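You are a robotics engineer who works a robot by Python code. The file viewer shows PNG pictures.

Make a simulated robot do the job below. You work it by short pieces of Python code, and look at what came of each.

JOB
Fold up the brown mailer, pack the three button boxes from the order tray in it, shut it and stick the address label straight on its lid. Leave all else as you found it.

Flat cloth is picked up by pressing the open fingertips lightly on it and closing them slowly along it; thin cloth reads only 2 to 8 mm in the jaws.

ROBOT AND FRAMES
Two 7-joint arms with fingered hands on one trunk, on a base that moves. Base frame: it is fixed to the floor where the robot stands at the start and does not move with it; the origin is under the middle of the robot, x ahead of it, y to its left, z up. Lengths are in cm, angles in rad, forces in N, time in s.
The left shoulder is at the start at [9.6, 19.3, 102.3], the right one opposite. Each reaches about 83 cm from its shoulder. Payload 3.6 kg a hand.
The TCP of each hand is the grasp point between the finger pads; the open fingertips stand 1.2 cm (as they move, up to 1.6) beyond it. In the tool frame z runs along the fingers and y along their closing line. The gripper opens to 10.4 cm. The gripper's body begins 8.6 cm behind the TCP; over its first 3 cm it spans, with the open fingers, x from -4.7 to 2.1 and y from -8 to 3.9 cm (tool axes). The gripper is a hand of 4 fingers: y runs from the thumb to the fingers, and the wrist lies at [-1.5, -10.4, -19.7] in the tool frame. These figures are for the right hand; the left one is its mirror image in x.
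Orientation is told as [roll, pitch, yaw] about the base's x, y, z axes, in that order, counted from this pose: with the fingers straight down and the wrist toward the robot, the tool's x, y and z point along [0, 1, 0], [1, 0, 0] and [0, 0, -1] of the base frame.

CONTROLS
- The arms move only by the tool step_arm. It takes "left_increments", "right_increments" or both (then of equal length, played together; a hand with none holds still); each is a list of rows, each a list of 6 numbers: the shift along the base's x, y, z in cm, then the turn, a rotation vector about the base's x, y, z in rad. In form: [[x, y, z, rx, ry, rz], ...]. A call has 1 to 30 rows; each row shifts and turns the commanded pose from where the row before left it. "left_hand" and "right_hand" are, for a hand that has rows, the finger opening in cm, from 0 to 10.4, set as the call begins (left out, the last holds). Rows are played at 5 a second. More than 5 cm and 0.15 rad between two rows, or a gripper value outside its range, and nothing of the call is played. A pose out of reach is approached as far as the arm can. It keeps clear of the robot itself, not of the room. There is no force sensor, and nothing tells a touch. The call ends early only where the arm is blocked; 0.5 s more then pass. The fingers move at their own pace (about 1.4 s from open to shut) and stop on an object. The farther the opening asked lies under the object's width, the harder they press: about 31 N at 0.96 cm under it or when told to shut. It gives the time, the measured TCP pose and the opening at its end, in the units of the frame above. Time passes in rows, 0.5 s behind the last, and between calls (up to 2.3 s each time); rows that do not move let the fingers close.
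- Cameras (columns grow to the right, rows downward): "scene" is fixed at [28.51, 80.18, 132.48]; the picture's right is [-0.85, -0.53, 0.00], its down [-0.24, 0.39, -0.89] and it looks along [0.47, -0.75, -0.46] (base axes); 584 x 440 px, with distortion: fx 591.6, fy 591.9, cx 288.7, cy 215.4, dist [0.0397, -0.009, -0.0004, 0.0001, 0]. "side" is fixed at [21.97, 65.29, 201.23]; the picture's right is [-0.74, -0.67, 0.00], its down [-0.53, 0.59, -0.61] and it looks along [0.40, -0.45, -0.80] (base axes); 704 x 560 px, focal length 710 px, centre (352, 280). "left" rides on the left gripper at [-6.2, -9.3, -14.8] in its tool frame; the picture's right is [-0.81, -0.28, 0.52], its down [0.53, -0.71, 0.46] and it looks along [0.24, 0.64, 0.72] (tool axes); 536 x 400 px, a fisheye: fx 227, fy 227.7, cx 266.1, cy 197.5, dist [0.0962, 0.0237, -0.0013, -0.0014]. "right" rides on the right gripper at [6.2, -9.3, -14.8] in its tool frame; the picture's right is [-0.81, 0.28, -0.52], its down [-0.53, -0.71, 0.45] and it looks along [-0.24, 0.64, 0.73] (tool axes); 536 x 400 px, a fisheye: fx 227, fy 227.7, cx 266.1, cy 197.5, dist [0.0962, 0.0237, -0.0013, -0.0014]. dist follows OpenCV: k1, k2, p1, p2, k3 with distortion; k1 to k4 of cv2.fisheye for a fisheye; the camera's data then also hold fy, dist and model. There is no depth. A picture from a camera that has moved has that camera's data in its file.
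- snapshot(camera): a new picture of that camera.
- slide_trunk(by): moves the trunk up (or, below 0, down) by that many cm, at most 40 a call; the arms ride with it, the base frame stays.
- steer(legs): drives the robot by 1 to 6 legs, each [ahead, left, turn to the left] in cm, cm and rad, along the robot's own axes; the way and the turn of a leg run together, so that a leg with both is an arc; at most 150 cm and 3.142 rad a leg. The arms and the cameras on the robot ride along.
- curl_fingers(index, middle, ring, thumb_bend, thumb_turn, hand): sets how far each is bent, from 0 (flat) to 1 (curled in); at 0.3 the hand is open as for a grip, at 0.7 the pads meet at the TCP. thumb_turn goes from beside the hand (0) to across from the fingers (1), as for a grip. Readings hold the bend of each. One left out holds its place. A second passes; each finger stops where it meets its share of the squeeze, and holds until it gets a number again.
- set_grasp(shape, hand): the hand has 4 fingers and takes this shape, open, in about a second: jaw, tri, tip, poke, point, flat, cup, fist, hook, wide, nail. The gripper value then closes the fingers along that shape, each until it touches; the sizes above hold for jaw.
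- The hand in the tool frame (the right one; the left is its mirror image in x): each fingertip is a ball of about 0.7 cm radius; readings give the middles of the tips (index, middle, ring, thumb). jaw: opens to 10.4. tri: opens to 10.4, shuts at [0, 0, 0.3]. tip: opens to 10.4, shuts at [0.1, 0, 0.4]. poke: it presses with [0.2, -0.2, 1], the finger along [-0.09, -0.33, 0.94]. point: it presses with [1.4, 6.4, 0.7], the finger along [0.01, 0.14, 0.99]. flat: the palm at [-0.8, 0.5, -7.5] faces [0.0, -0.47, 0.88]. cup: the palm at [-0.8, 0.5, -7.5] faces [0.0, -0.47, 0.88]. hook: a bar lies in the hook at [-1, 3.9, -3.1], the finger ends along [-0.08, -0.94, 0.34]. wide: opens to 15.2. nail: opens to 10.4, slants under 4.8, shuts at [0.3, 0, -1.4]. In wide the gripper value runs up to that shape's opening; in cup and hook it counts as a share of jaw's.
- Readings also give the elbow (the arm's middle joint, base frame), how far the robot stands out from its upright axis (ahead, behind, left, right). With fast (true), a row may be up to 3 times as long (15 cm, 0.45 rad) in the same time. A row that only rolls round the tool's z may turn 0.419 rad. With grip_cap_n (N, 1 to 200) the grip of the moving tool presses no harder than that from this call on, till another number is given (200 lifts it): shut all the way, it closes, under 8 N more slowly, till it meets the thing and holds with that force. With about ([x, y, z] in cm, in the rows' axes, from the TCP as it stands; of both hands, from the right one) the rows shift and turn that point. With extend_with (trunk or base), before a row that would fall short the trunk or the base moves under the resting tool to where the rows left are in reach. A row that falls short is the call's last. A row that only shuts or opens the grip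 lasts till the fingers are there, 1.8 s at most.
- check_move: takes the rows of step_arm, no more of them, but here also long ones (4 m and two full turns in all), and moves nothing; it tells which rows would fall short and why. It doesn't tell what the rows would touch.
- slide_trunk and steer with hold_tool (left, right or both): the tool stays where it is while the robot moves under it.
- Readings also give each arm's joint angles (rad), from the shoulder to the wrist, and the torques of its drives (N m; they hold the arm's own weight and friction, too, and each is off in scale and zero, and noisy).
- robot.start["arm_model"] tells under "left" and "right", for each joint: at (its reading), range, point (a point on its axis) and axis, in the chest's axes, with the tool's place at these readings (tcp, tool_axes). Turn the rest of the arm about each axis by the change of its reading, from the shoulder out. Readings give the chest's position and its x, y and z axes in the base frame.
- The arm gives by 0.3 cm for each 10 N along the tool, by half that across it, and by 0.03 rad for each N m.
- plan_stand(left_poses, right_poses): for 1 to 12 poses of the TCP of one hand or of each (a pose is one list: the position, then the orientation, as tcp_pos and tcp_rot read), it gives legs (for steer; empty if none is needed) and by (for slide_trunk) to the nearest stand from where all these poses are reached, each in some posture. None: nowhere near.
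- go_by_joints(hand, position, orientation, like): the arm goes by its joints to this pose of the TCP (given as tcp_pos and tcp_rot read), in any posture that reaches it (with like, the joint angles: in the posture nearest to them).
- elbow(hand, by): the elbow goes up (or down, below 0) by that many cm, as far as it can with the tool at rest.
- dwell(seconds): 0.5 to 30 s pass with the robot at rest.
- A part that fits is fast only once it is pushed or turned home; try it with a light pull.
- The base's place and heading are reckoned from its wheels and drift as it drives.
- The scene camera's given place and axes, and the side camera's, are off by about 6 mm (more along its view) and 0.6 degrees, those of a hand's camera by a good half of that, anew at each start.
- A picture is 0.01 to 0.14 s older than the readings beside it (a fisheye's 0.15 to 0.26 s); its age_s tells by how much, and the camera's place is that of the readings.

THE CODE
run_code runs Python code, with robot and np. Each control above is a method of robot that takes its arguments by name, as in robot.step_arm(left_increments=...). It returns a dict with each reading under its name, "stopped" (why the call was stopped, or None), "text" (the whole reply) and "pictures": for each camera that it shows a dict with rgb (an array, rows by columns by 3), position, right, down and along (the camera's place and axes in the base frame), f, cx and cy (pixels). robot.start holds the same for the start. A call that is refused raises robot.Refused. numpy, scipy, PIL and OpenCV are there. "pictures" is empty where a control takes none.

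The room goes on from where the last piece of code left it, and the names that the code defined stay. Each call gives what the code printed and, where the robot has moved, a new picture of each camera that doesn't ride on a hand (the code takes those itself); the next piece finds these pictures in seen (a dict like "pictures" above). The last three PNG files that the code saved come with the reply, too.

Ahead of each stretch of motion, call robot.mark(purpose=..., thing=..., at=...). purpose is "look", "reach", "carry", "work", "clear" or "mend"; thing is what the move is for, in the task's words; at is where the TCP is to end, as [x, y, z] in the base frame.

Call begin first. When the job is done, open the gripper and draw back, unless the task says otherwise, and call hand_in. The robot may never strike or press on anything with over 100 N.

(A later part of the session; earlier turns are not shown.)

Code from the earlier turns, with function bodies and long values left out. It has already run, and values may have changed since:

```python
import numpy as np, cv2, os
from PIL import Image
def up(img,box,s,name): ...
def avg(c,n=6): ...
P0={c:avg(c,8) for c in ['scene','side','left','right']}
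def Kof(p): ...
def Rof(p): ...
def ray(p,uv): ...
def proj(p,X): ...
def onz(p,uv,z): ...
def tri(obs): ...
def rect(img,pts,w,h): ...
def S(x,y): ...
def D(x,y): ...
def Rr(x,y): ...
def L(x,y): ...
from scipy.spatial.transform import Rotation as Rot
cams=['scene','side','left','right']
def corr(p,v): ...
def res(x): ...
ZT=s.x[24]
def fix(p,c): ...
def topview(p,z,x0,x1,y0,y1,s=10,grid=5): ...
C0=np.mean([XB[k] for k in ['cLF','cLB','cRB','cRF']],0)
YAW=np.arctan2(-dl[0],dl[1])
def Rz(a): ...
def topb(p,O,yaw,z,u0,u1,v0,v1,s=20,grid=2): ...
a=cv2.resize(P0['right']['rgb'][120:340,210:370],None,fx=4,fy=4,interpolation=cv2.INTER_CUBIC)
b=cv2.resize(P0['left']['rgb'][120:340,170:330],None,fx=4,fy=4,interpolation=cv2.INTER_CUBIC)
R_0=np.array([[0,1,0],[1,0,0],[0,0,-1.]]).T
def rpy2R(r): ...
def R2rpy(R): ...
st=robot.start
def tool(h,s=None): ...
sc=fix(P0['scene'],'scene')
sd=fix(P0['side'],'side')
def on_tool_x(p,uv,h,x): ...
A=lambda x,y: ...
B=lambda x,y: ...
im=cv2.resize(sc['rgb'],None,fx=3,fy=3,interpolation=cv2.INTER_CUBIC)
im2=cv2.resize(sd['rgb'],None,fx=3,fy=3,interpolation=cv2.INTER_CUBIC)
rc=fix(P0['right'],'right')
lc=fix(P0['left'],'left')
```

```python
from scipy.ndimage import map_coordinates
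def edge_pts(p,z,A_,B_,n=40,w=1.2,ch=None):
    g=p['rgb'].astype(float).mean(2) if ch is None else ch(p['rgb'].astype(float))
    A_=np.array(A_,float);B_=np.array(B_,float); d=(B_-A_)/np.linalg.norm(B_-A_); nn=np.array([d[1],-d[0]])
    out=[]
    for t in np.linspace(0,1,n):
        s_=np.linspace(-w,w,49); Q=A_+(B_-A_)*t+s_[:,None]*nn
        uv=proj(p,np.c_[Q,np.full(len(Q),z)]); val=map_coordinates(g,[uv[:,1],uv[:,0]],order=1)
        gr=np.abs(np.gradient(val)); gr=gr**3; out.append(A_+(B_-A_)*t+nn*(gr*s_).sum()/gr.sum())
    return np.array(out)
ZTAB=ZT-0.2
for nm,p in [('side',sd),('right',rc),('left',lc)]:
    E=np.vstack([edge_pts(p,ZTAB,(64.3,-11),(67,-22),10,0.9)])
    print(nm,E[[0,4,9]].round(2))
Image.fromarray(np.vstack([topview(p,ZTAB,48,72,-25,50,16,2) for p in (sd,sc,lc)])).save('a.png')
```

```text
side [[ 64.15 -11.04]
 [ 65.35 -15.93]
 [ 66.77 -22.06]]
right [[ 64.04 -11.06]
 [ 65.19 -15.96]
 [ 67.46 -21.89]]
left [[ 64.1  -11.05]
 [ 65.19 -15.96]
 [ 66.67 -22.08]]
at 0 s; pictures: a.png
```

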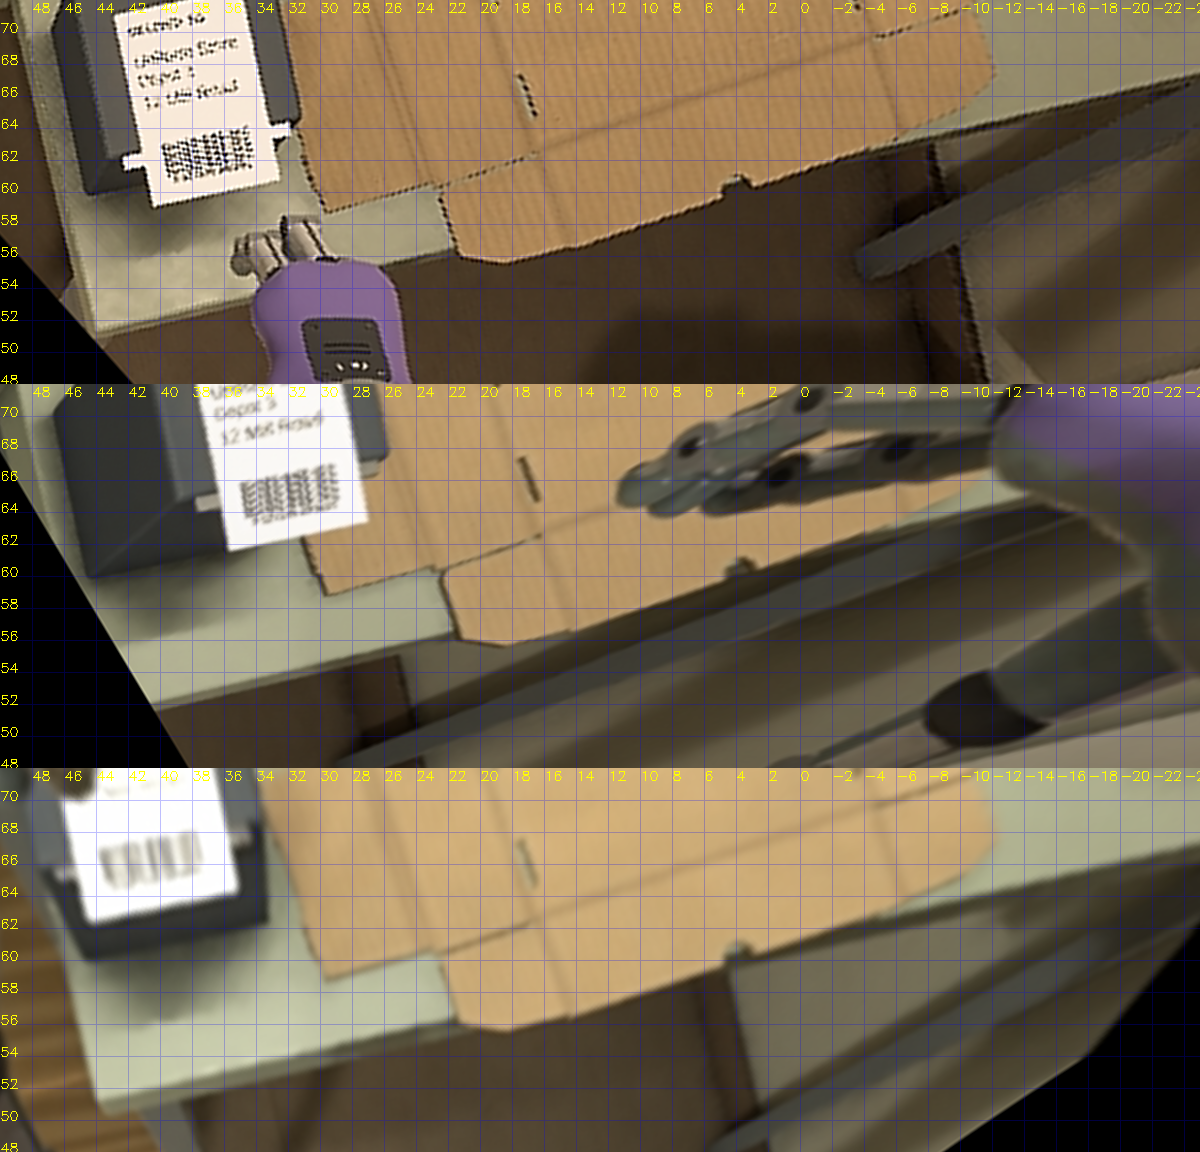

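```python
lib=r'''
import numpy as np, cv2
from scipy.spatial.transform import Rotation as Rot, Slerp
from scipy.optimize import least_squares
rad=np.radians; deg=np.degrees
def Rx(a): return Rot.from_rotvec([a,0,0]).as_matrix()
def Ry(a): return Rot.from_rotvec([0,a,0]).as_matrix()
def Rz(a): return Rot.from_rotvec([0,0,a]).as_matrix()
def RV(v): return Rot.from_rotvec(v).as_matrix()
def rv(R): return Rot.from_matrix(R).as_rotvec()
def unit(v): v=np.array(v,float); return v/np.linalg.norm(v)
AM=robot.start['arm_model']
def fk(h,q):
    m=AM[h]; R=np.eye(3); t=np.zeros(3); pts=[]
    for i in range(7):
        p=np.array(m['point'][i]); pts.append(R@p+t)
        Ri=RV(unit(m['axis'][i])*(q[i]-m['at'][i]))
        t=t+R@(p-Ri@p); R=R@Ri
    return R@np.array(m['tcp'])+t, R@np.array(m['tool_axes']).T, np.array(pts)
def chest(s): return np.array(s['chest position'],float),np.array(s['chest axes'],float).T
def ik(h,T,R,ch,q0,w=0.02):
    cp,cR=ch; Tc=(np.array(T)-cp)@cR; Rc=cR.T@R; rg=np.array(AM[h]['range'])
    q0=np.clip(q0,rg[:,0]+.031,rg[:,1]-.031)
    def f(q):
        t,r,_=fk(h,q); return np.r_[t-Tc,20*rv(r@Rc.T),w*(q-q0)]
    s=least_squares(f,q0,bounds=(rg[:,0]+.03,rg[:,1]-.03),max_nfev=60)
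    return s.x,np.linalg.norm(s.fun[:6]),fk(h,s.x)[2]@cR.T+cp
# hand orientation in a frame: yaw, forward pitch (fingers swing forward), roll about tool y
def ori(yaw=0,pitch=0,roll=0): return Rz(rad(yaw))@Ry(-rad(pitch))@Rx(rad(roll))@R_0
MCP=np.array([[0.7,3.1,-7.5],[-1.2,3.7,-7.3],[-3.1,3.1,-7.5]])
def mir(h,P):
    P=np.array(P,float).copy()
    if h=='left': P[...,0]*=-1
    return P
def hand_caps(h,tips):
    tp=mir(h,tips); C=[]
    for i,n in enumerate(['index','middle','ring']):
        a=MCP[i]; b=tp[i]; d=np.linalg.norm(b-a); l1=[4.3,4.5,4.3][i]; l2=[4.0,4.3,4.1][i]
        e=(b-a)/d; nn=unit(np.array([0,e[2],-e[1]])); dd=min(d,l1+l2-1e-3)
        x=(l1*l1-l2*l2+dd*dd)/(2*dd); pip=a+e*x*d/dd+nn*np.sqrt(max(l1*l1-x*x,0))
        C+=[(n+'1',a,pip,.8),(n+'2',pip,b,.72)]
    a=np.array([0.2,-2.8,-8.8]); b=tp[3]; m=a+(b-a)*.42
    C+=[('thumb1',a,a+(b-a)*.3,1.45),('thumb2',m,b,.8)]
    for x in (0.6,-1.2,-3.0): C.append(('palm',np.array([x,2.2,-8.6]),np.array([x,-2,-10.9]),1.7))
    for x in (-0.2,-2.4): C.append(('heel',np.array([x,-2,-11]),np.array([x,-4.6,-11.7]),2.3))
    C+=[('flange',np.array([-1.5,-6.3,-14.2]),np.array([-1.5,-7.1,-15.3]),3.9),('wrist',np.array([-2.5,-10.4,-19.7]),np.array([-.5,-10.4,-19.7]),5.2),
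        ('cam',np.array([6.2,-9.6,-15.2]),np.array([6.6,-10.4,-16.2]),1.9),('camarm',np.array([1.5,-7.5,-15.5]),np.array([6.4,-9.8,-15.6]),.8)]
    return [(n,mir(h,a),mir(h,b),r) for n,a,b,r in C]
def caps_at(h,T,R,tips): return [(n,T+R@a,T+R@b,r) for n,a,b,r in hand_caps(h,tips)]
def box_polys(A):
    g=lambda k:rad(A.get(k,0)); out={}
    def P(o,e1,e2,pts): return np.array([o+e1*a+e2*b for a,b in pts])
    U,V,Z=np.eye(3); O=np.zeros(3)
    out['base']=P(O,U,V,[(-7.15,-11.2),(7.15,-11.2),(7.15,11.2),(-7.15,11.2)])
    for k,sg in (('F',-1),('B',1)):
        e=sg*U*np.cos(g(k))+Z*np.sin(g(k)); n=-sg*U*np.sin(g(k))+Z*np.cos(g(k)); o=sg*7.15*U
        out[k]=P(o,e,V,[(0,-10.95),(6.55,-10.95),(6.55,10.95),(0,10.95)])
        for s,sv in (('L',1),('R',-1)):
            f=sv*V*np.cos(g('e'+k+s))+n*np.sin(g('e'+k+s))
            out['e'+k+s]=P(o+sv*10.95*V,e,f,[(.3,0),(6.4,0),(6.0,4.2),(4.7,6.7),(.3,6.7)])
    o=o+6.55*e; a=g('B')+g('lid'); e=U*np.cos(a)+Z*np.sin(a); n=-U*np.sin(a)+Z*np.cos(a)
    out['lid']=P(o,e,V,[(0,-10.2),(13.9,-10.2),(13.9,10.2),(0,10.2)])
    for s,sv in (('L',1),('R',-1)):
        f=sv*V*np.cos(g('d'+s))+n*np.sin(g('d'+s))
        out['d'+s]=P(o+sv*10.2*V,e,f,[(.2,0),(13.1,0),(11.3,5.6),(6.3,5.6),(2.8,3.7),(.9,1.8)])
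    a+=g('tuck'); out['tuck']=P(o+13.9*e,U*np.cos(a)+Z*np.sin(a),V,[(0,-9.7),(4.3,-9.7),(5.9,-8),(5.9,8),(4.3,9.7),(0,9.7)])
    for s,sv in (('L',1),('R',-1)):
        o=sv*11.2*V; a=g('o'+s); d=lambda a:sv*V*np.cos(a)+Z*np.sin(a)
        out['o'+s]=P(o,d(a),U,[(0,-7.1),(6.6,-7.1),(6.6,7.1),(0,7.1)])
        o=o+6.6*d(a)+.6*d(a+g('i'+s)/2); a+=g('i'+s)
        out['i'+s]=P(o,d(a),U,[(0,-6.85),(6.3,-6.6),(6.3,6.6),(0,6.85)])
    return out
def pt_poly(Q,poly):
    n=unit(np.cross(poly[1]-poly[0],poly[2]-poly[1])); h=(Q-poly[0])@n; ins=np.ones(len(Q),bool); dm=np.full(len(Q),1e9)
    for a,b in zip(poly,np.roll(poly,-1,0)):
        ins&=(np.cross(b-a,Q-a)@n>=0); t=np.clip((Q-a)@(b-a)/((b-a)@(b-a)),0,1); dm=np.minimum(dm,np.linalg.norm(Q-a-t[:,None]*(b-a),axis=1))
    return np.where(ins,abs(h),dm)
TS=np.linspace(0,1,13)[:,None]
def near_box(caps,polys,thr=.6):
    o={}
    for n,a,b,r in caps:
        Q=a+(b-a)*TS
        for k,p in polys.items():
            d=pt_poly(Q,p).min()-r
            if d<thr: o[(n,k)]=round(float(min(d,o.get((n,k),9))),1)
    return o
def near_caps(c1,c2):
    best=(99,)
    for n,a,b,r in c1:
        Q=a+(b-a)*TS
        for m,c,d,s in c2:
            t=np.clip((Q-c)@(d-c)/((d-c)@(d-c)),0,1); x=np.linalg.norm(Q-c-t[:,None]*(d-c),axis=1).min()-r-s
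            if x<best[0]: best=(round(float(x),1),n,m)
    return best
def lowest(caps): return min((round(float(min(a[2],b[2])-r),2),n) for n,a,b,r in caps)
def draw(polys,capsets,s=9,c=(0,0,10),W=430):
    views=[(np.array([0,-1,0]),np.array([-1,0,0])),(np.array([0,-1,0]),np.array([0,0,-1])),(np.array([1,0,0]),np.array([0,0,-1]))]; ims=[]
    for ex,ey in views:
        im=np.full((W,W,3),255,np.uint8); f=lambda p:(int(W/2+s*((p-np.array(c))@ex)),int(W/2+s*((p-np.array(c))@ey)))
        for caps,col in zip(capsets,[(150,150,255),(255,160,160),(160,220,160),(220,220,120)]):
            o=im.copy()
            for n,a,b,r in caps: cv2.line(o,f(a),f(b),col,max(1,int(2*r*s)))
            im=cv2.addWeighted(im,.35,o,.65,0)
        for k,p in polys.items(): cv2.polylines(im,[np.array([f(x) for x in p])],True,(120,70,0),1,cv2.LINE_AA)
        cv2.rectangle(im,(0,0),(W-1,W-1),(0,0,0)); ims.append(im)
    return np.hstack(ims)
'''
exec(lib)
for h in ['left','right']:
    t,r,pts=fk(h,st[h+'_joint angles']); cp,cR=chest(st); print((cR@t+cp).round(2),(pts@cR.T+cp).round(1)[[1,3,5]])
TY=rad(13.0); E0=np.array([61.6,0,ZTAB])
def tb(p): return E0+Rz(TY)@np.array(p,float)
def bt(P): return (np.array(P,float)-E0)@Rz(TY)
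def chest_at(A,B,dz=0):
    cp,cR=chest(robot.start); o=tb([-A,B,0]); o[2]=0
    return o+Rz(TY)@np.array([8.4,0.25,103.5+dz]),Rz(TY)@cR
tests={'left':[('touch',[7.5,9,1],ori(-55)),('drag',[-1,7,1],ori(-60)),('hold',[5,7,1],ori(-60)),('side',[4,14,4],ori(-90)),('under',[-6,22,-1],ori(0,0))],
       'right':[('spat',[15,-16,-1],ori(90)),('spat70',[12,-16,-1],ori(70)),('up',[9,-16,3],ori(90)),('front',[-10,-8,-1],ori(40)),('side',[4,-6,4],ori(90))]}
for A_ in (44,50):
  for h in tests:
    q=np.array(st[h+'_joint angles'])
    for n,p,R in tests[h]:
        q,e,pts=ik(h,tb(p),Rz(TY)@R,chest_at(A_,9),q)
        print(A_,h,n,q.round(2),round(e,2),'elbow',bt(pts[3]).round(0),'d',np.linalg.norm(pts[5]-pts[1]).round(0))
```

```text
[ 43.25  37.87 103.25] [[  9.7  19.3 102.3]
 [ 10.8  50.2 107.6]
 [ 32.8  39.4 123. ]]
[ 53.84  -5.2  109.68] [[  9.7 -19.2 102.3]
 [ 37.6 -29.3 112.3]
 [ 43.4  -6.7 129.4]]
44 left touch [ 1.73  0.56 -1.03  1.97  1.11 -1.34  0.26] 0.0 elbow [-9. 43. 11.] d 38.0
44 left drag [ 1.69  0.57 -1.06  2.24  1.06 -1.41  0.43] 0.0 elbow [-9. 43.  9.] d 31.0
44 left hold [ 1.72  0.53 -1.04  2.02  1.12 -1.35  0.25] 0.0 elbow [-8. 42. 10.] d 37.0
44 left side [ 1.71  0.64 -0.85  1.9   1.59 -1.48 -0.47] 0.0 elbow [-10.  45.  11.] d 40.0
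44 left under [ 2.47  0.82 -1.94  2.48  1.05 -1.43  1.72] 4.66 elbow [-11.  50.  27.] d 25.0
44 right spat [ 2.74  0.94 -2.54  1.97 -2.17  0.26 -2.97] 13.87 elbow [-16. -34.  30.] d 38.0
44 right spat70 [ 2.82  1.01 -2.54  2.03 -1.9   0.41 -2.97] 9.08 elbow [-18. -36.  30.] d 37.0
44 right up [ 2.93  1.01 -2.54  2.21 -2.02  0.52 -2.97] 14.12 elbow [-19. -36.  32.] d 32.0
44 right front [ 0.88  1.37 -0.32  2.48 -1.74  1.08 -2.92] 4.58 elbow [-30. -40.  16.] d 25.0
44 right side [ 2.94  0.88 -2.5   2.31 -1.88  0.42 -2.97] 9.72 elbow [-17. -33.  34.] d 30.0
50 left touch [ 1.61  0.35 -0.76  1.7   1.   -1.48 -0.02] 0.0 elbow [-14.  37.   7.] d 44.0
50 left drag [ 1.52  0.39 -0.79  2.02  1.   -1.56  0.13] 0.0 elbow [-16.  38.   5.] d 37.0
50 left hold [ 1.6   0.34 -0.78  1.76  1.02 -1.5  -0.02] 0.0 elbow [-14.  37.   6.] d 43.0
50 left side [ 1.66  0.43 -0.66  1.62  1.45 -1.67 -0.64] 0.0 elbow [-14.  40.   9.] d 46.0
50 left under [ 1.26  0.65 -0.68  2.48  0.53 -1.98  1.02] 0.53 elbow [-23.  46.   2.] d 25.0
50 right spat [ 2.66  0.86 -2.54  1.77 -2.21  0.07 -2.97] 14.6 elbow [-19. -33.  29.] d 43.0
50 right spat70 [ 2.76  0.89 -2.54  1.85 -1.89  0.28 -2.97] 10.0 elbow [-21. -33.  31.] d 41.0
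50 right up [ 2.85  0.94 -2.54  2.03 -2.08  0.35 -2.97] 14.74 elbow [-23. -34.  32.] d 37.0
50 right front [ 1.56  1.37 -1.02  2.48 -1.95  1.01 -2.71] 0.74 elbow [-32. -40.  18.] d 25.0
50 right side [ 2.94  0.78 -2.54  2.16 -1.88  0.31 -2.97] 10.71 elbow [-21. -31.  36.] d 33.0
at 0 s; pictures: none, as the robot has not moved
```

```python
lib2=r'''
LOG=[]
CMD={}
# true world -> wheel-reckoned frame of the readings: P_odo = OR@P + OT
OR=np.eye(3); OT=np.zeros(3)
def take(r,resync=()):
    global st
    st={**st,**{k:v for k,v in r.items() if k not in('pictures',)}}
    LOG.append(st)
    for h in resync: CMD[h]=tool(h,st)
    if r.get('stopped'): print('STOPPED',r['stopped'])
    return r
def o2t(T,R): return bt((np.array(T)-OT)@OR), Rz(TY).T@OR.T@R
def t2o(T,R): return OR@tb(T)+OT, OR@Rz(TY)@R
def cur(h): return o2t(*CMD[h])
def meas(h): return o2t(*tool(h,st))
def tips(h):
    T,R=meas(h); return np.array(st[h+'_fingertips'])@R.T+T
def interp(a,b,t): return a[0]+(b[0]-a[0])*t, RV(rv(b[1]@a[1].T)*t)@a[1]
def path(start,keys,v=3.5,w=.13,smooth=1):
    # keys: (T,R) or (T,R,v); corners are rounded a little
    out=[]; a=start
    for k in keys:
        b=(np.array(k[0],float),k[1]); vv=k[2] if len(k)>2 else v
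        n=max(1,int(np.ceil(max(np.linalg.norm(b[0]-a[0])/vv,np.linalg.norm(rv(b[1]@a[1].T))/w)-1e-6)))
        out+=[interp(a,b,(i+1)/n) for i in range(n)]; a=b
    for _ in range(smooth):
        s=[start,start]+out+[out[-1]]
        out=[interp(s[i],interp(s[i-1],s[i+1],.5),.5) for i in range(1,len(s)-1)]+[out[-1]]
        out=out[1:] if np.linalg.norm(out[0][0]-start[0])<.3 and np.linalg.norm(rv(out[0][1]@start[1].T))<.01 else out
    return out
def incs(h,poses):
    a=CMD[h]; rows=[]
    for p in poses:
        b=t2o(p[0],p[1]); rows.append([float(x) for x in np.r_[b[0]-a[0],rv(b[1]@a[1].T)]]); a=b
    return rows
def check(**kw):
    for h,p in kw.items():
        for i0 in [0]:
            idx=np.unique(np.linspace(0,len(p)-1,min(30,len(p))).round().astype(int))
            print(h,robot.check_move(**{h+'_increments':incs(h,[p[i] for i in idx])})['text'][:600])
def play(left=None,right=None,**kw):
    P={h:list(p) for h,p in (('left',left),('right',right)) if p}
    n=max(len(p) for p in P.values())
    for h in P: P[h]+=[P[h][-1]]*(n-len(P[h]))
    nch=int(np.ceil(n/30)); cuts=np.linspace(0,n,nch+1).round().astype(int)
    for i,j in zip(cuts[:-1],cuts[1:]):
        r=robot.step_arm(**{h+'_increments':incs(h,p[i:j]) for h,p in P.items()},**kw)
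        kw={k:v for k,v in kw.items() if k not in('left_hand','right_hand')}
        for h,p in P.items(): CMD[h]=t2o(p[j-1][0],p[j-1][1])
        take(r)
        if r.get('stopped'):
            print(r['text']); 
            for h in P: CMD[h]=tool(h,st)
            break
    return r
def ypr(R):
    e=Rot.from_matrix(R@R_0.T).as_euler('ZYX'); return np.round(deg([e[0],-e[1],e[2]]),1)
def show(*hs):
    for h in hs or ('left','right'):
        T,R=meas(h); c=cur(h)
        print(h,'tcp',T.round(2),'ypr',ypr(R),'err',(T-c[0]).round(2),deg(rv(R@c[1].T)).round(1),'open',st[h+'_opening'],st[h+'_shape'],st[h+'_bend'])
        print('   tips',tips(h).round(2).tolist(),'tool',st[h+'_fingertips'])
        print('   q',st[h+'_joint angles'],'tq',st[h+'_joint torques'],'elbow',o2t(st[h+'_elbow'],np.eye(3))[0].round(0))
def mark(purpose,thing,T): robot.mark(purpose=purpose,thing=thing,at=[round(float(x),1) for x in t2o(np.array(T,float),np.eye(3))[0]])
def pic(c,n=3):
    # picture with its camera in the table frame
    p=fix(avg(c,n),c); q=dict(p)
    if c in('left','right'): P_=(p['position']-OT)@OR; Rr_=Rof(p)@OR
    else: P_=p['position']; Rr_=Rof(p)
    q['position']=bt(P_); q['right'],q['down'],q['along']=Rr_@Rz(TY); return q
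def overlay(p,polys=None,pts=None,box=None,s=3,caps=None):
    x0,y0,x1,y1=box or (0,0,p['rgb'].shape[1],p['rgb'].shape[0])
    im=cv2.resize(p['rgb'][y0:y1,x0:x1],None,fx=s,fy=s,interpolation=cv2.INTER_CUBIC)
    f=lambda X:(((proj(p,X)-[x0,y0]+.5)*s-.5)*16).round().astype(np.int32)
    for k,pl in (polys or {}).items():
        Q=np.vstack([a+(b-a)*np.linspace(0,1,6)[:,None] for a,b in zip(pl,np.roll(pl,-1,0))])
        cv2.polylines(im,[f(Q)],True,(0,255,255),1,cv2.LINE_AA,4)
    if pts is not None:
        for u in f(pts): cv2.circle(im,(int(u[0]),int(u[1])),40,(255,0,0),-1,cv2.LINE_AA,4)
    return im
def save(name,*ims):
    H=max(i.shape[0] for i in ims); Image.fromarray(np.hstack([np.pad(i,((0,H-i.shape[0]),(0,0),(0,0))) for i in ims])).save(name)
def placed(A):
    return {k:p@Rz(rad(A['yaw'])).T+[A['a'],A['b'],A.get('z',.2)] for k,p in box_polys(A).items()}
'''
exec(lib2)
for h in ('left','right'): CMD[h]=tool(h,st)
BOX=dict(a=bt(C0)[0],b=bt(C0)[1],yaw=deg(YAW-TY)); print(BOX)
goal=tb([-50,9,0])[:2]; d=goal-np.array([-0.29,-0.22]); th=TY-0.002
leg=(Rz(-th/2)[:2,:2]@d)*(th/2)/np.sin(th/2)
robot.mark(purpose='reach',thing='brown mailer',at=[float(x) for x in tb([7.5,9,1]).round(1)])
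r=take(robot.steer(legs=[[float(leg[0]),float(leg[1]),float(th)]]),('left','right'))
print(r['text']); show()
```

```text
{'a': np.float64(12.802245738910782), 'b': np.float64(5.6097155312058895), 'yaw': np.float64(5.654867132187254)}
time_s: 1.5
left_tcp_pos: [44.59, 44.11, 103.2]
left_tcp_rot: [-0.001, -0.001, 0.225]
left_opening: 10.37
left_shape: jaw
left_bend: [0.3, 0.3, 0.3, 0.3, 0.97]
left_fingertips: [[-0.63, 5.8, 0.31], [1.08, 5.88, 0.46], [2.79, 6.02, 0.01], [0.07, -5.89, 0.25]]
left_joint angles: [0.976, 1.691, 0.319, 2.019, 1.677, -1.527, 0.483]
left_joint torques: [5.45, 9.03, 5.61, -1.02, -0.19, 0.74, -0.01]
left_elbow: [10.3, 48.98, 107.72]
right_tcp_pos: [64.63, 4.7, 109.67]
right_tcp_rot: [0.002, -0.002, 0.225]
right_opening: 10.35
right_shape: jaw
right_bend: [0.3, 0.3, 0.3, 0.3, 0.97]
right_fingertips: [[0.57, 5.82, 0.33], [-1.18, 5.92, 0.38], [-2.89, 5.86, 0.0], [-0.03, -5.82, 0.18]]
right_joint angles: [2.506, 0.41, -1.038, 1.653, -1.887, 1.963, -2.051]
right_joint torques: [13.74, -1.08, 3.93, -0.52, -0.64, -0.2, 0.0]
right_elbow: [53.78, -22.84, 112.01]
trunk travel left (down, up): [-25.0, 28.6]
robot x, y, heading: [11.14, -2.64, 0.225]
stands out: [61.4, 29.1, 56.9, 36.8]
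chest position: [18.89, -0.5, 103.38]
chest axes: [[0.7806, 0.1791, -0.5988], [-0.2236, 0.9747, 0.0001], [0.5837, 0.1338, 0.8009]]
left tcp [-6.65 46.81 23.01] ypr [-0.1  0.1 -0.1] err [0. 0. 0.] [0. 0. 0.] open 10.37 jaw [0.3, 0.3, 0.3, 0.3, 0.97]
   tips [[-0.85, 46.16, 22.71], [-0.77, 47.87, 22.56], [-0.63, 49.58, 23.01], [-12.54, 46.89, 22.76]] tool [[-0.63, 5.8, 0.31], [1.08, 5.88, 0.46], [2.79, 6.02, 0.01], [0.07, -5.89, 0.25]]
   q [0.976, 1.691, 0.319, 2.019, 1.677, -1.527, 0.483] tq [5.45, 9.03, 5.61, -1.02, -0.19, 0.74, -0.01] elbow [-39.  59.  28.]
right tcp [ 4.01  3.9  29.48] ypr [-0.1  0.1  0.1] err [0. 0. 0.] [0. 0. 0.] open 10.35 jaw [0.3, 0.3, 0.3, 0.3, 0.97]
   tips [[9.83, 4.46, 29.16], [9.93, 2.71, 29.11], [9.86, 1.0, 29.49], [-1.81, 3.88, 29.29]] tool [[0.57, 5.82, 0.33], [-1.18, 5.92, 0.38], [-2.89, 5.86, 0.0], [-0.03, -5.82, 0.18]]
   q [2.506, 0.41, -1.038, 1.653, -1.887, 1.963, -2.051] tq [13.74, -1.08, 3.93, -0.52, -0.64, -0.2, 0.0] elbow [-13. -20.  32.]
at 2 s; pictures: scene, side
```

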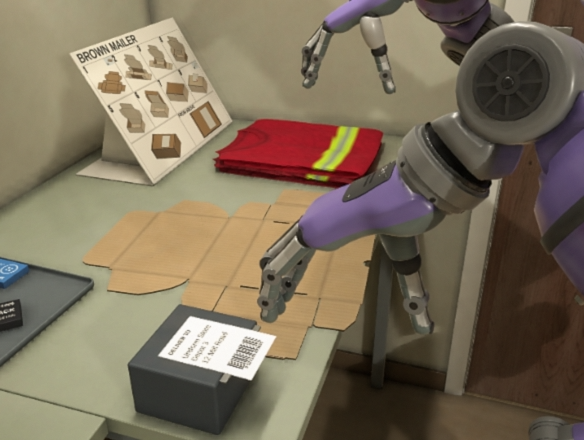

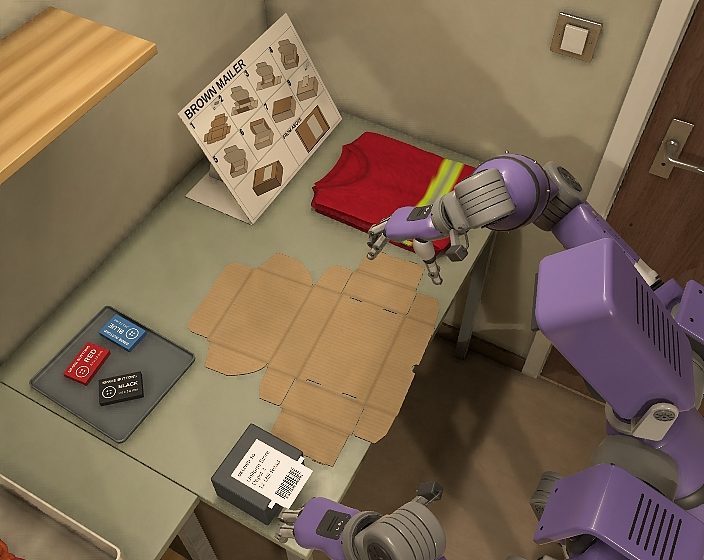

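```python
P1={c:pic(c,4) for c in cams}
pl=placed(BOX)
tp=np.vstack([tips('left'),tips('right')])
save('a.png',overlay(P1['right'],pl,tips('right'),(0,0,400,330),3))
save('b.png',overlay(P1['left'],pl,tips('left'),(200,30,536,330),3))
save('c.png',overlay(P1['scene'],None,tp,(240,0,480,340),3),overlay(P1['side'],None,tp,(260,200,480,560),3))
q,e,pts=ik('right',*t2o([12,-19,14],ori(80)),chest(st),np.array([1.66,0.5,-0.66,1.4,1.45,-1.6,-0.6]))
print(q.round(2),e,bt(pts[3]))
check(right=[(np.array([12,-19,14.]),ori(80))])
q0=np.array(st['right_joint angles']); cp,cR=chest(st)
for t in np.linspace(0,1,9):
    T,R,_=fk('right',q0+(q-q0)*t); print(bt(cR@T+cp).round(0))
```

```text
[ 2.06  0.63 -0.6   0.9   1.52 -1.91 -1.1 ] 5.206444964050308e-05 [-13.89562566 -27.16532966  20.33116517]
right right hand would fall short: row 1 (row 1: joint 7 at its end (1 is at the shoulder); short by 14.7 cm and 0.716 rad; another posture of the arm reaches the last pose; with extend_with the robot looks for a place from which the rows are in reach)
right fingertips at the last pose, as now bent (base frame): [[76.6, -10.2, 93.8], [78.3, -10.0, 93.7], [80.0, -9.9, 94.1], [77.9, -21.8, 94.0]]
[ 4.  4. 29.]
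[ 1. 14. 33.]
[-1. 18. 46.]
[ 5. 10. 59.]
[17. -4. 63.]
[ 28. -19.  53.]
[ 31. -25.  35.]
[ 24. -23.  20.]
[ 12. -19.  14.]
at 2 s; pictures: scene, side, a.png, b.png, c.png
```

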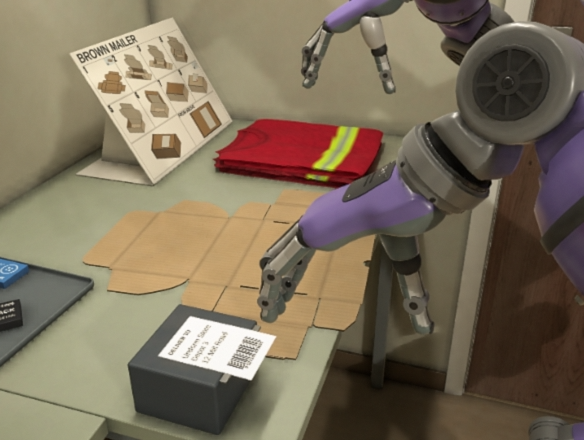

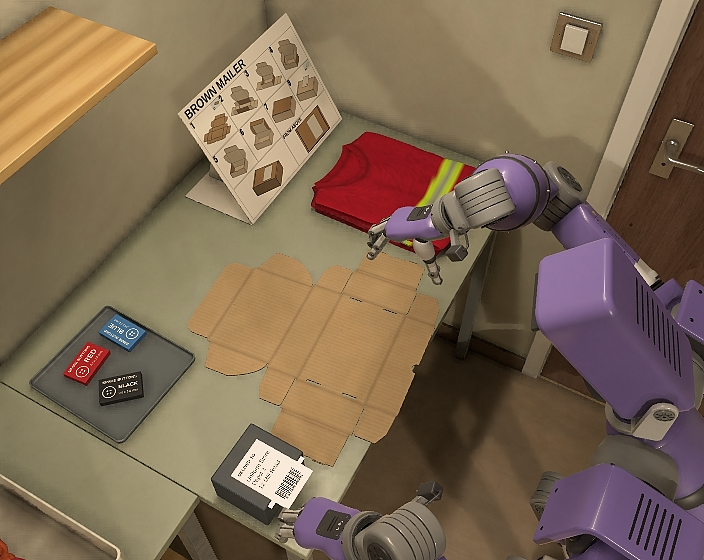

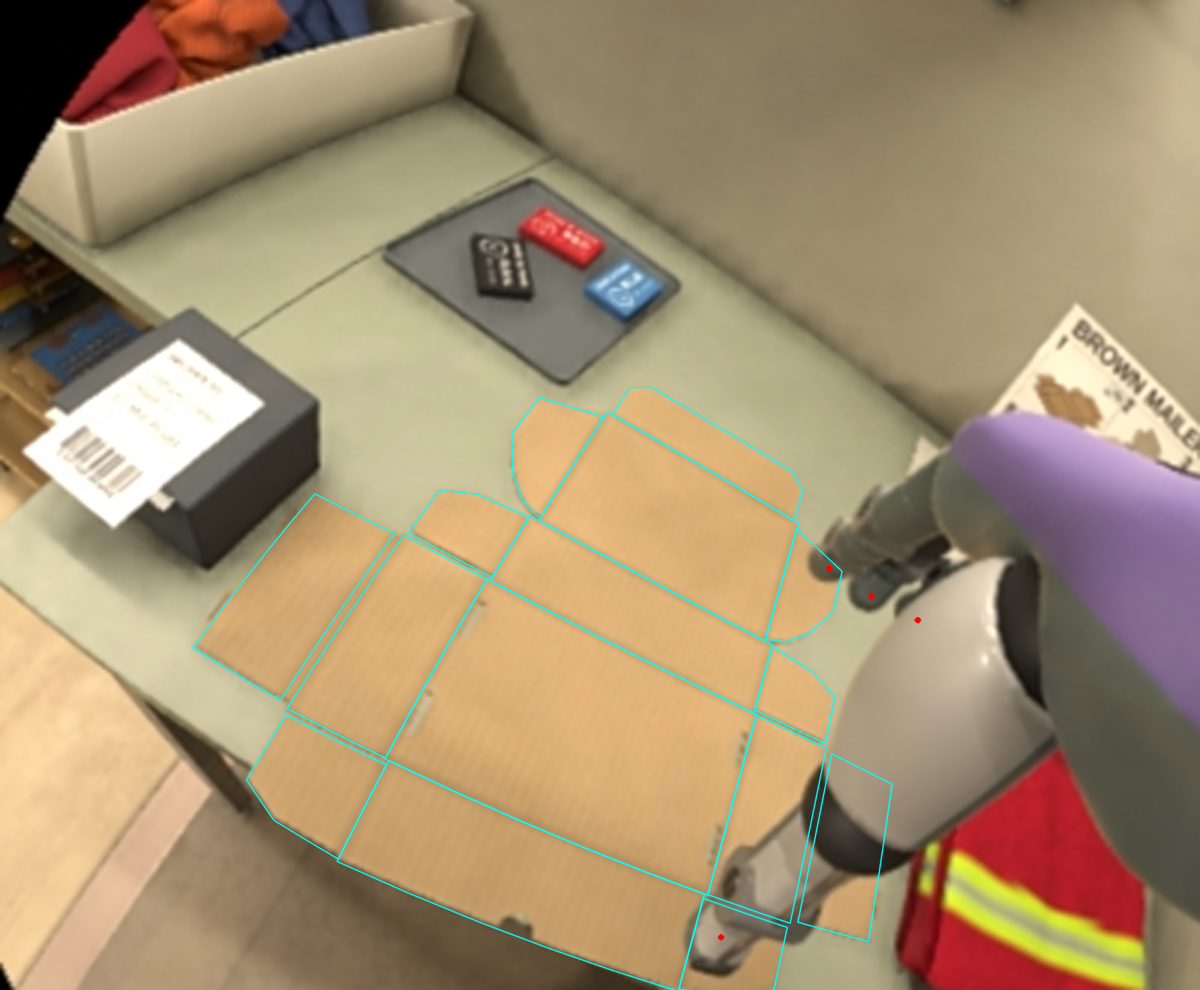

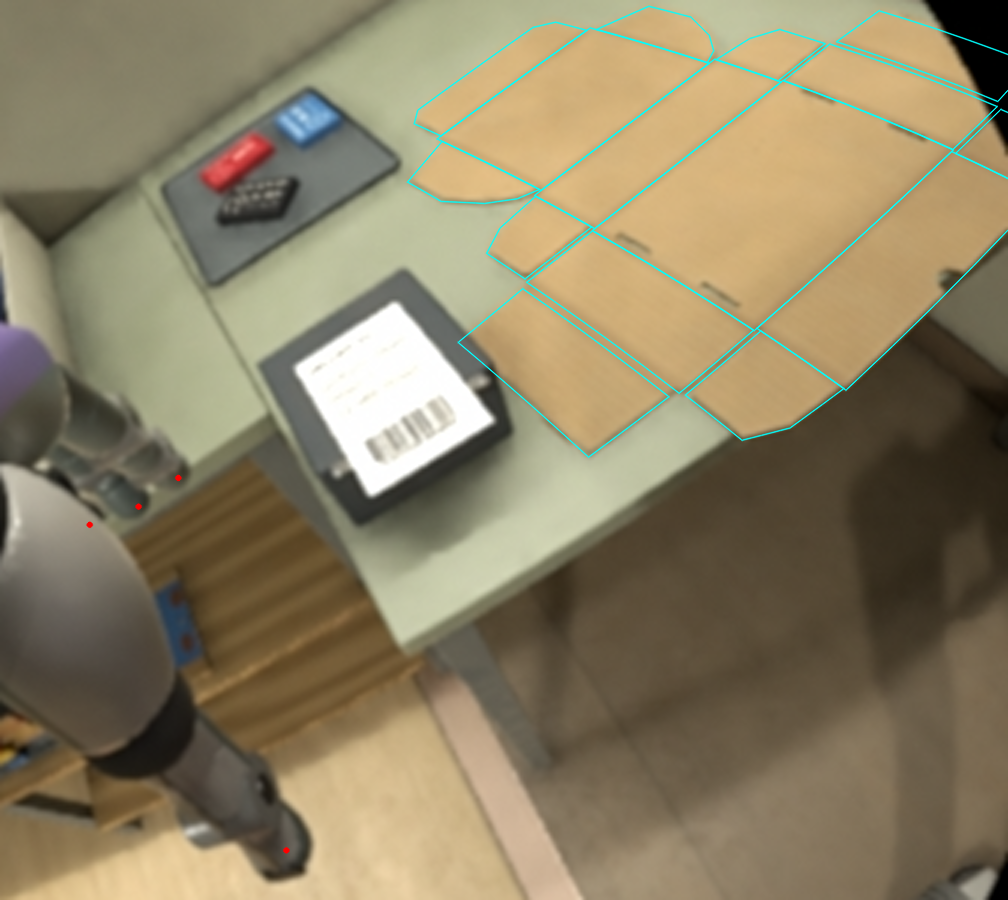

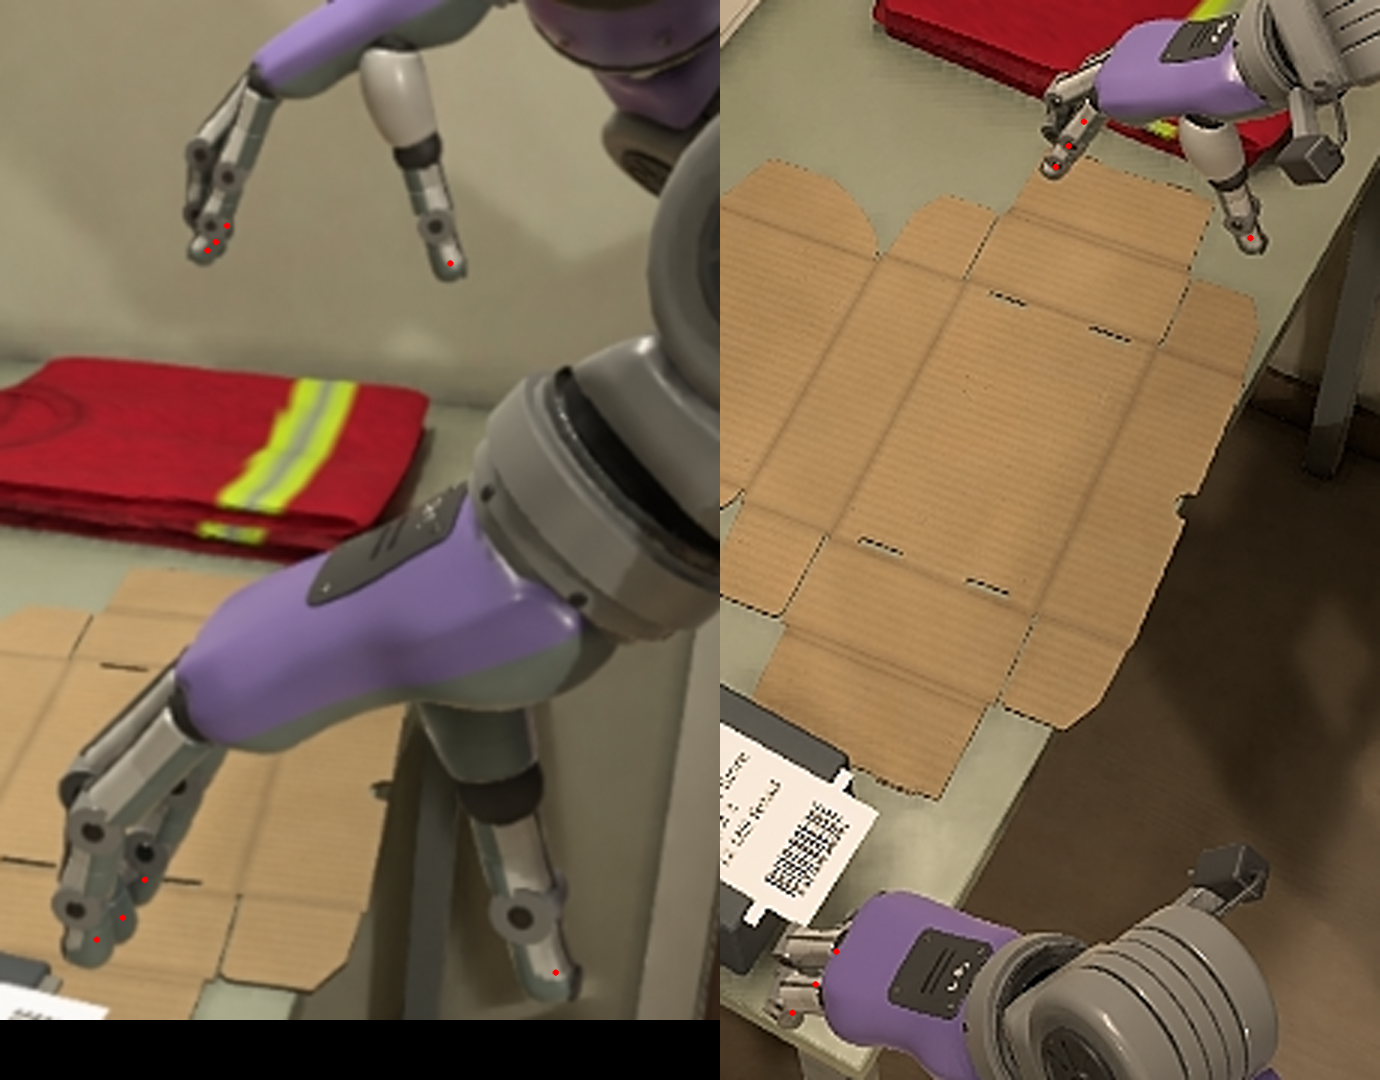

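```python
Tg,Rg=np.array([13.5,-25,11.]),ori(85)
q,e,pts=ik('right',*t2o(Tg,Rg),chest(st),np.array([1.66,0.5,-0.66,1.2,1.45,-1.6,-0.6]))
print(q.round(2),e,bt(pts[3]))
To,Ro=t2o(Tg,Rg)
mark('reach','back wall of the brown mailer',Tg)
try:
    r=take(robot.go_by_joints(hand='right',position=[float(x) for x in To],orientation=[float(x) for x in R2rpy(Ro)],like=[float(x) for x in q]),('right',))
    print(r['text']); show('right')
except robot.Refused as ex: print('refused',ex)
```

```text
[ 2.29  0.49 -0.68  0.19  1.32 -1.92 -1.66] 0.15774340972485829 [-12.07776876 -23.30316151  26.52864888]
time_s: 8.8
left_tcp_pos: [44.57, 44.12, 103.22]
left_tcp_rot: [-0.001, -0.001, 0.225]
left_opening: 10.37
left_shape: jaw
left_bend: [0.3, 0.3, 0.3, 0.3, 0.97]
left_fingertips: [[-0.63, 5.8, 0.31], [1.08, 5.88, 0.46], [2.79, 6.02, 0.01], [0.07, -5.89, 0.25]]
left_joint angles: [0.983, 1.689, 0.309, 2.021, 1.676, -1.525, 0.483]
left_joint torques: [5.77, 8.19, 5.87, -0.83, -0.18, 0.67, 0.0]
left_elbow: [10.3, 48.98, 107.72]
right_tcp_pos: [80.22, -21.17, 91.16]
right_tcp_rot: [-0.004, 0.004, 1.706]
right_opening: 10.36
right_shape: jaw
right_bend: [0.3, 0.3, 0.3, 0.3, 0.97]
right_fingertips: [[0.57, 5.82, 0.33], [-1.18, 5.92, 0.38], [-2.87, 5.96, 0.04], [-0.03, -5.82, 0.18]]
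right_joint angles: [-0.759, 2.546, 1.492, 0.34, 2.25, -1.778, -1.623]
right_joint torques: [16.63, -0.36, 1.44, 0.31, 0.57, -0.03, 0.06]
right_elbow: [54.79, -27.5, 106.78]
trunk travel left (down, up): [-25.0, 28.6]
robot x, y, heading: [11.19, -2.65, 0.225]
stands out: [67.9, 29.2, 56.9, 51.4]
chest position: [18.86, -0.51, 103.58]
chest axes: [[0.7814, 0.1796, -0.5977], [-0.224, 0.9746, 0.0], [0.5825, 0.1339, 0.8017]]
right tcp [ 13.38 -24.82  10.97] ypr [84.7 -0.2 -0.2] err [0. 0. 0.] [0. 0. 0.] open 10.36 jaw [0.3, 0.3, 0.3, 0.3, 0.97]
   tips [[13.35, -18.97, 10.62], [15.1, -19.03, 10.57], [16.78, -19.14, 10.92], [12.88, -30.62, 10.82]] tool [[0.57, 5.82, 0.33], [-1.18, 5.92, 0.38], [-2.87, 5.96, 0.04], [-0.03, -5.82, 0.18]]
   q [-0.759, 2.546, 1.492, 0.34, 2.25, -1.778, -1.623] tq [16.63, -0.36, 1.44, 0.31, 0.57, -0.03, 0.06] elbow [-13. -25.  27.]
at 9 s; pictures: scene, side
```

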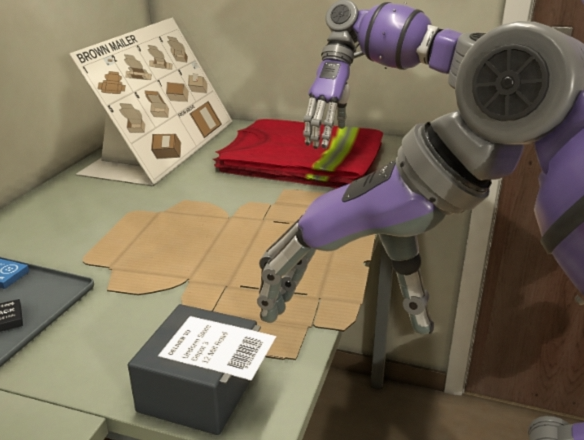

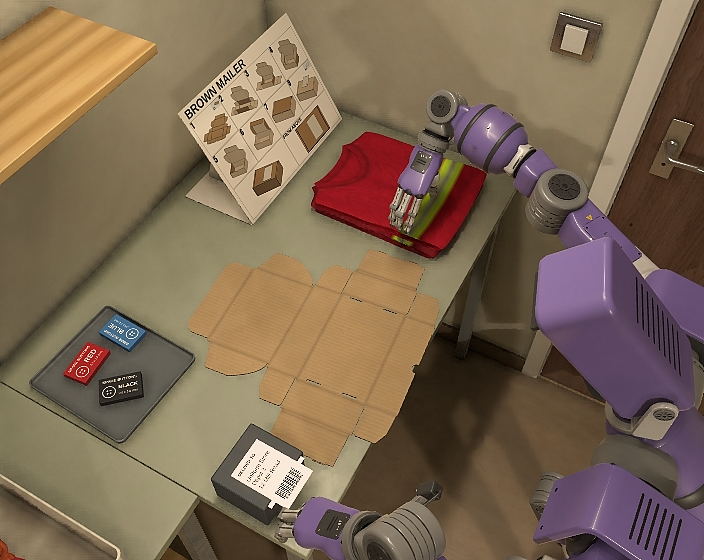

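```python
r=take(robot.set_grasp(shape='flat',hand='right')); show('right')
P={c:pic(c,3) for c in ['scene','side','right']}
save('a.png',overlay(P['scene'],None,tips('right'),(270,0,420,190),5),overlay(P['side'],None,tips('right'),(360,90,480,280),5))
save('b.png',overlay(P['right'],placed(BOX),tips('right'),None,2))
```

```text
right tcp [ 13.37 -24.85  11.  ] ypr [84.7 -0.2 -0.2] err [-0.01 -0.03  0.03] [0. 0. 0.] open 0.02 flat [0.02, 0.01, 0.03, 0.33, 0.16]
   tips [[13.11, -15.46, 12.98], [15.46, -14.57, 12.61], [17.48, -15.67, 13.06], [8.92, -19.3, 15.34]] tool [[1.11, 9.31, -2.02], [-1.14, 10.42, -1.65], [-3.26, 9.5, -2.08], [4.93, 5.1, -4.38]]
   q [-0.759, 2.546, 1.492, 0.34, 2.25, -1.778, -1.621] tq [17.14, 0.7, 1.15, 0.06, 0.67, 0.05, 0.05] elbow [-13. -25.  26.]
at 10 s; pictures: scene, side, a.png, b.png
```

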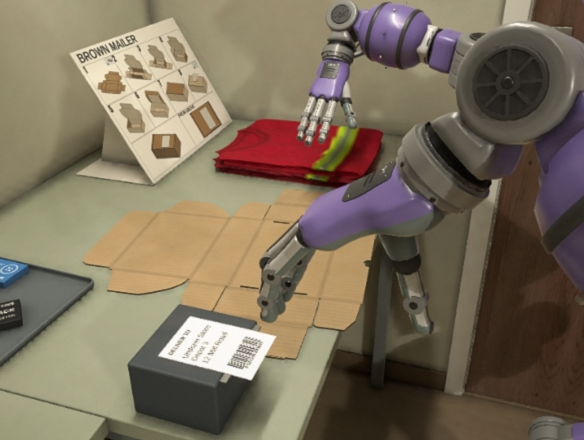

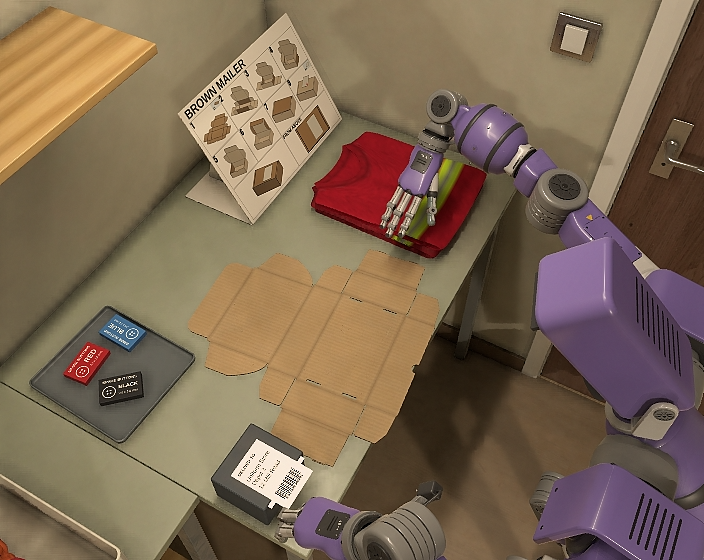

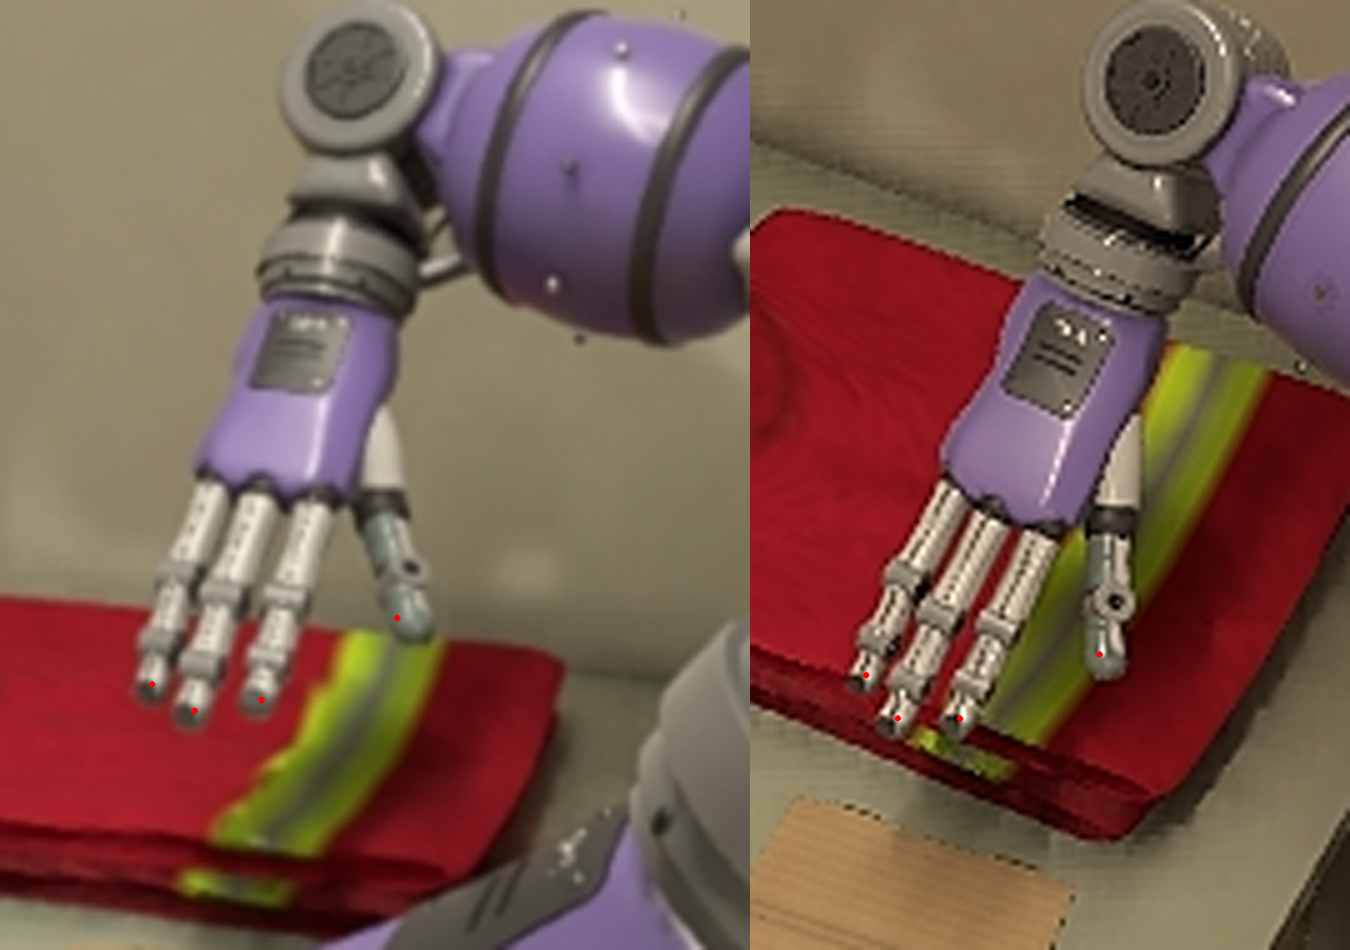

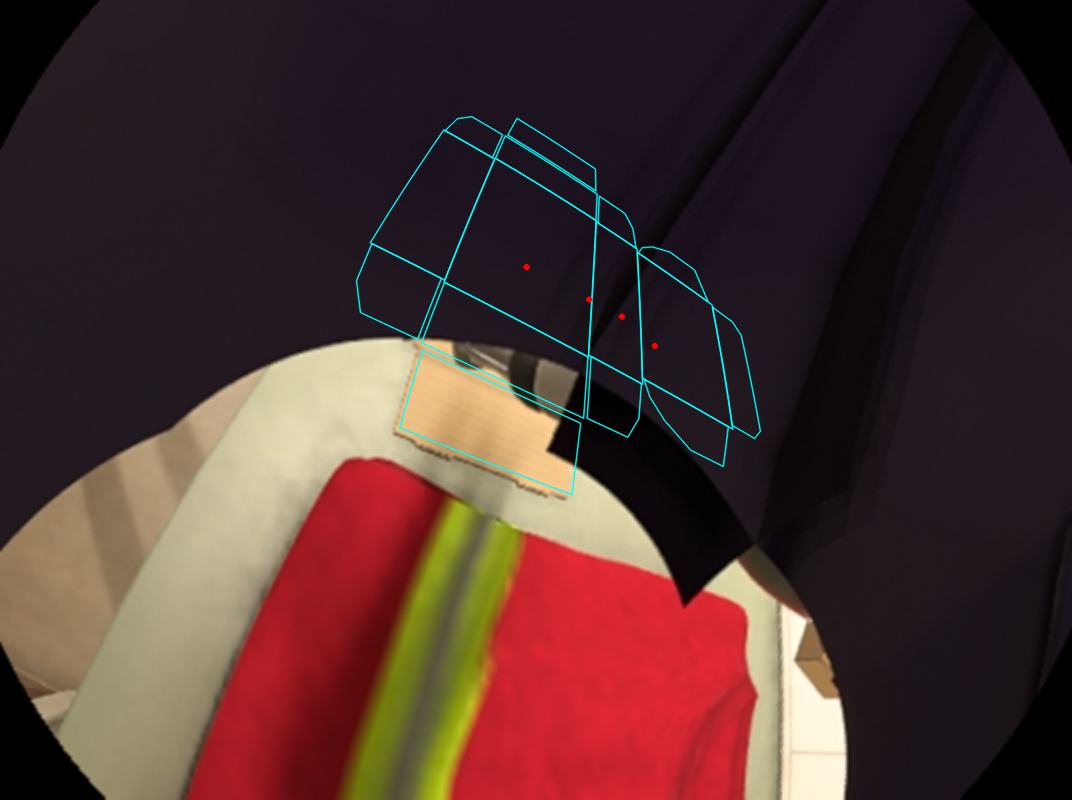

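```python
FLAT=st['right_fingertips']
r=take(robot.curl_fingers(thumb_bend=1.0,thumb_turn=0.15,hand='right')); show('right')
P={c:pic(c,3) for c in ['scene','side']}
save('a.png',overlay(P['scene'],None,tips('right'),(270,0,420,190),5),overlay(P['side'],None,tips('right'),(360,90,480,280),5))
```

```text
right tcp [ 13.38 -24.84  10.98] ypr [84.7 -0.2 -0.2] err [-0.   -0.02  0.01] [0. 0. 0.] open 5.15 fingers [0.0, 0.0, 0.01, 1.0, 0.21]
   tips [[13.12, -15.14, 13.26], [15.31, -14.37, 12.79], [17.48, -15.44, 13.31], [9.59, -20.38, 15.65]] tool [[1.13, 9.62, -2.32], [-0.98, 10.59, -1.85], [-3.24, 9.72, -2.35], [4.16, 4.07, -4.7]]
   q [-0.759, 2.546, 1.492, 0.34, 2.25, -1.778, -1.621] tq [16.84, -0.05, 1.37, 0.54, 0.57, 0.1, 0.03] elbow [-13. -25.  26.]
at 11 s; pictures: scene, side, a.png
```

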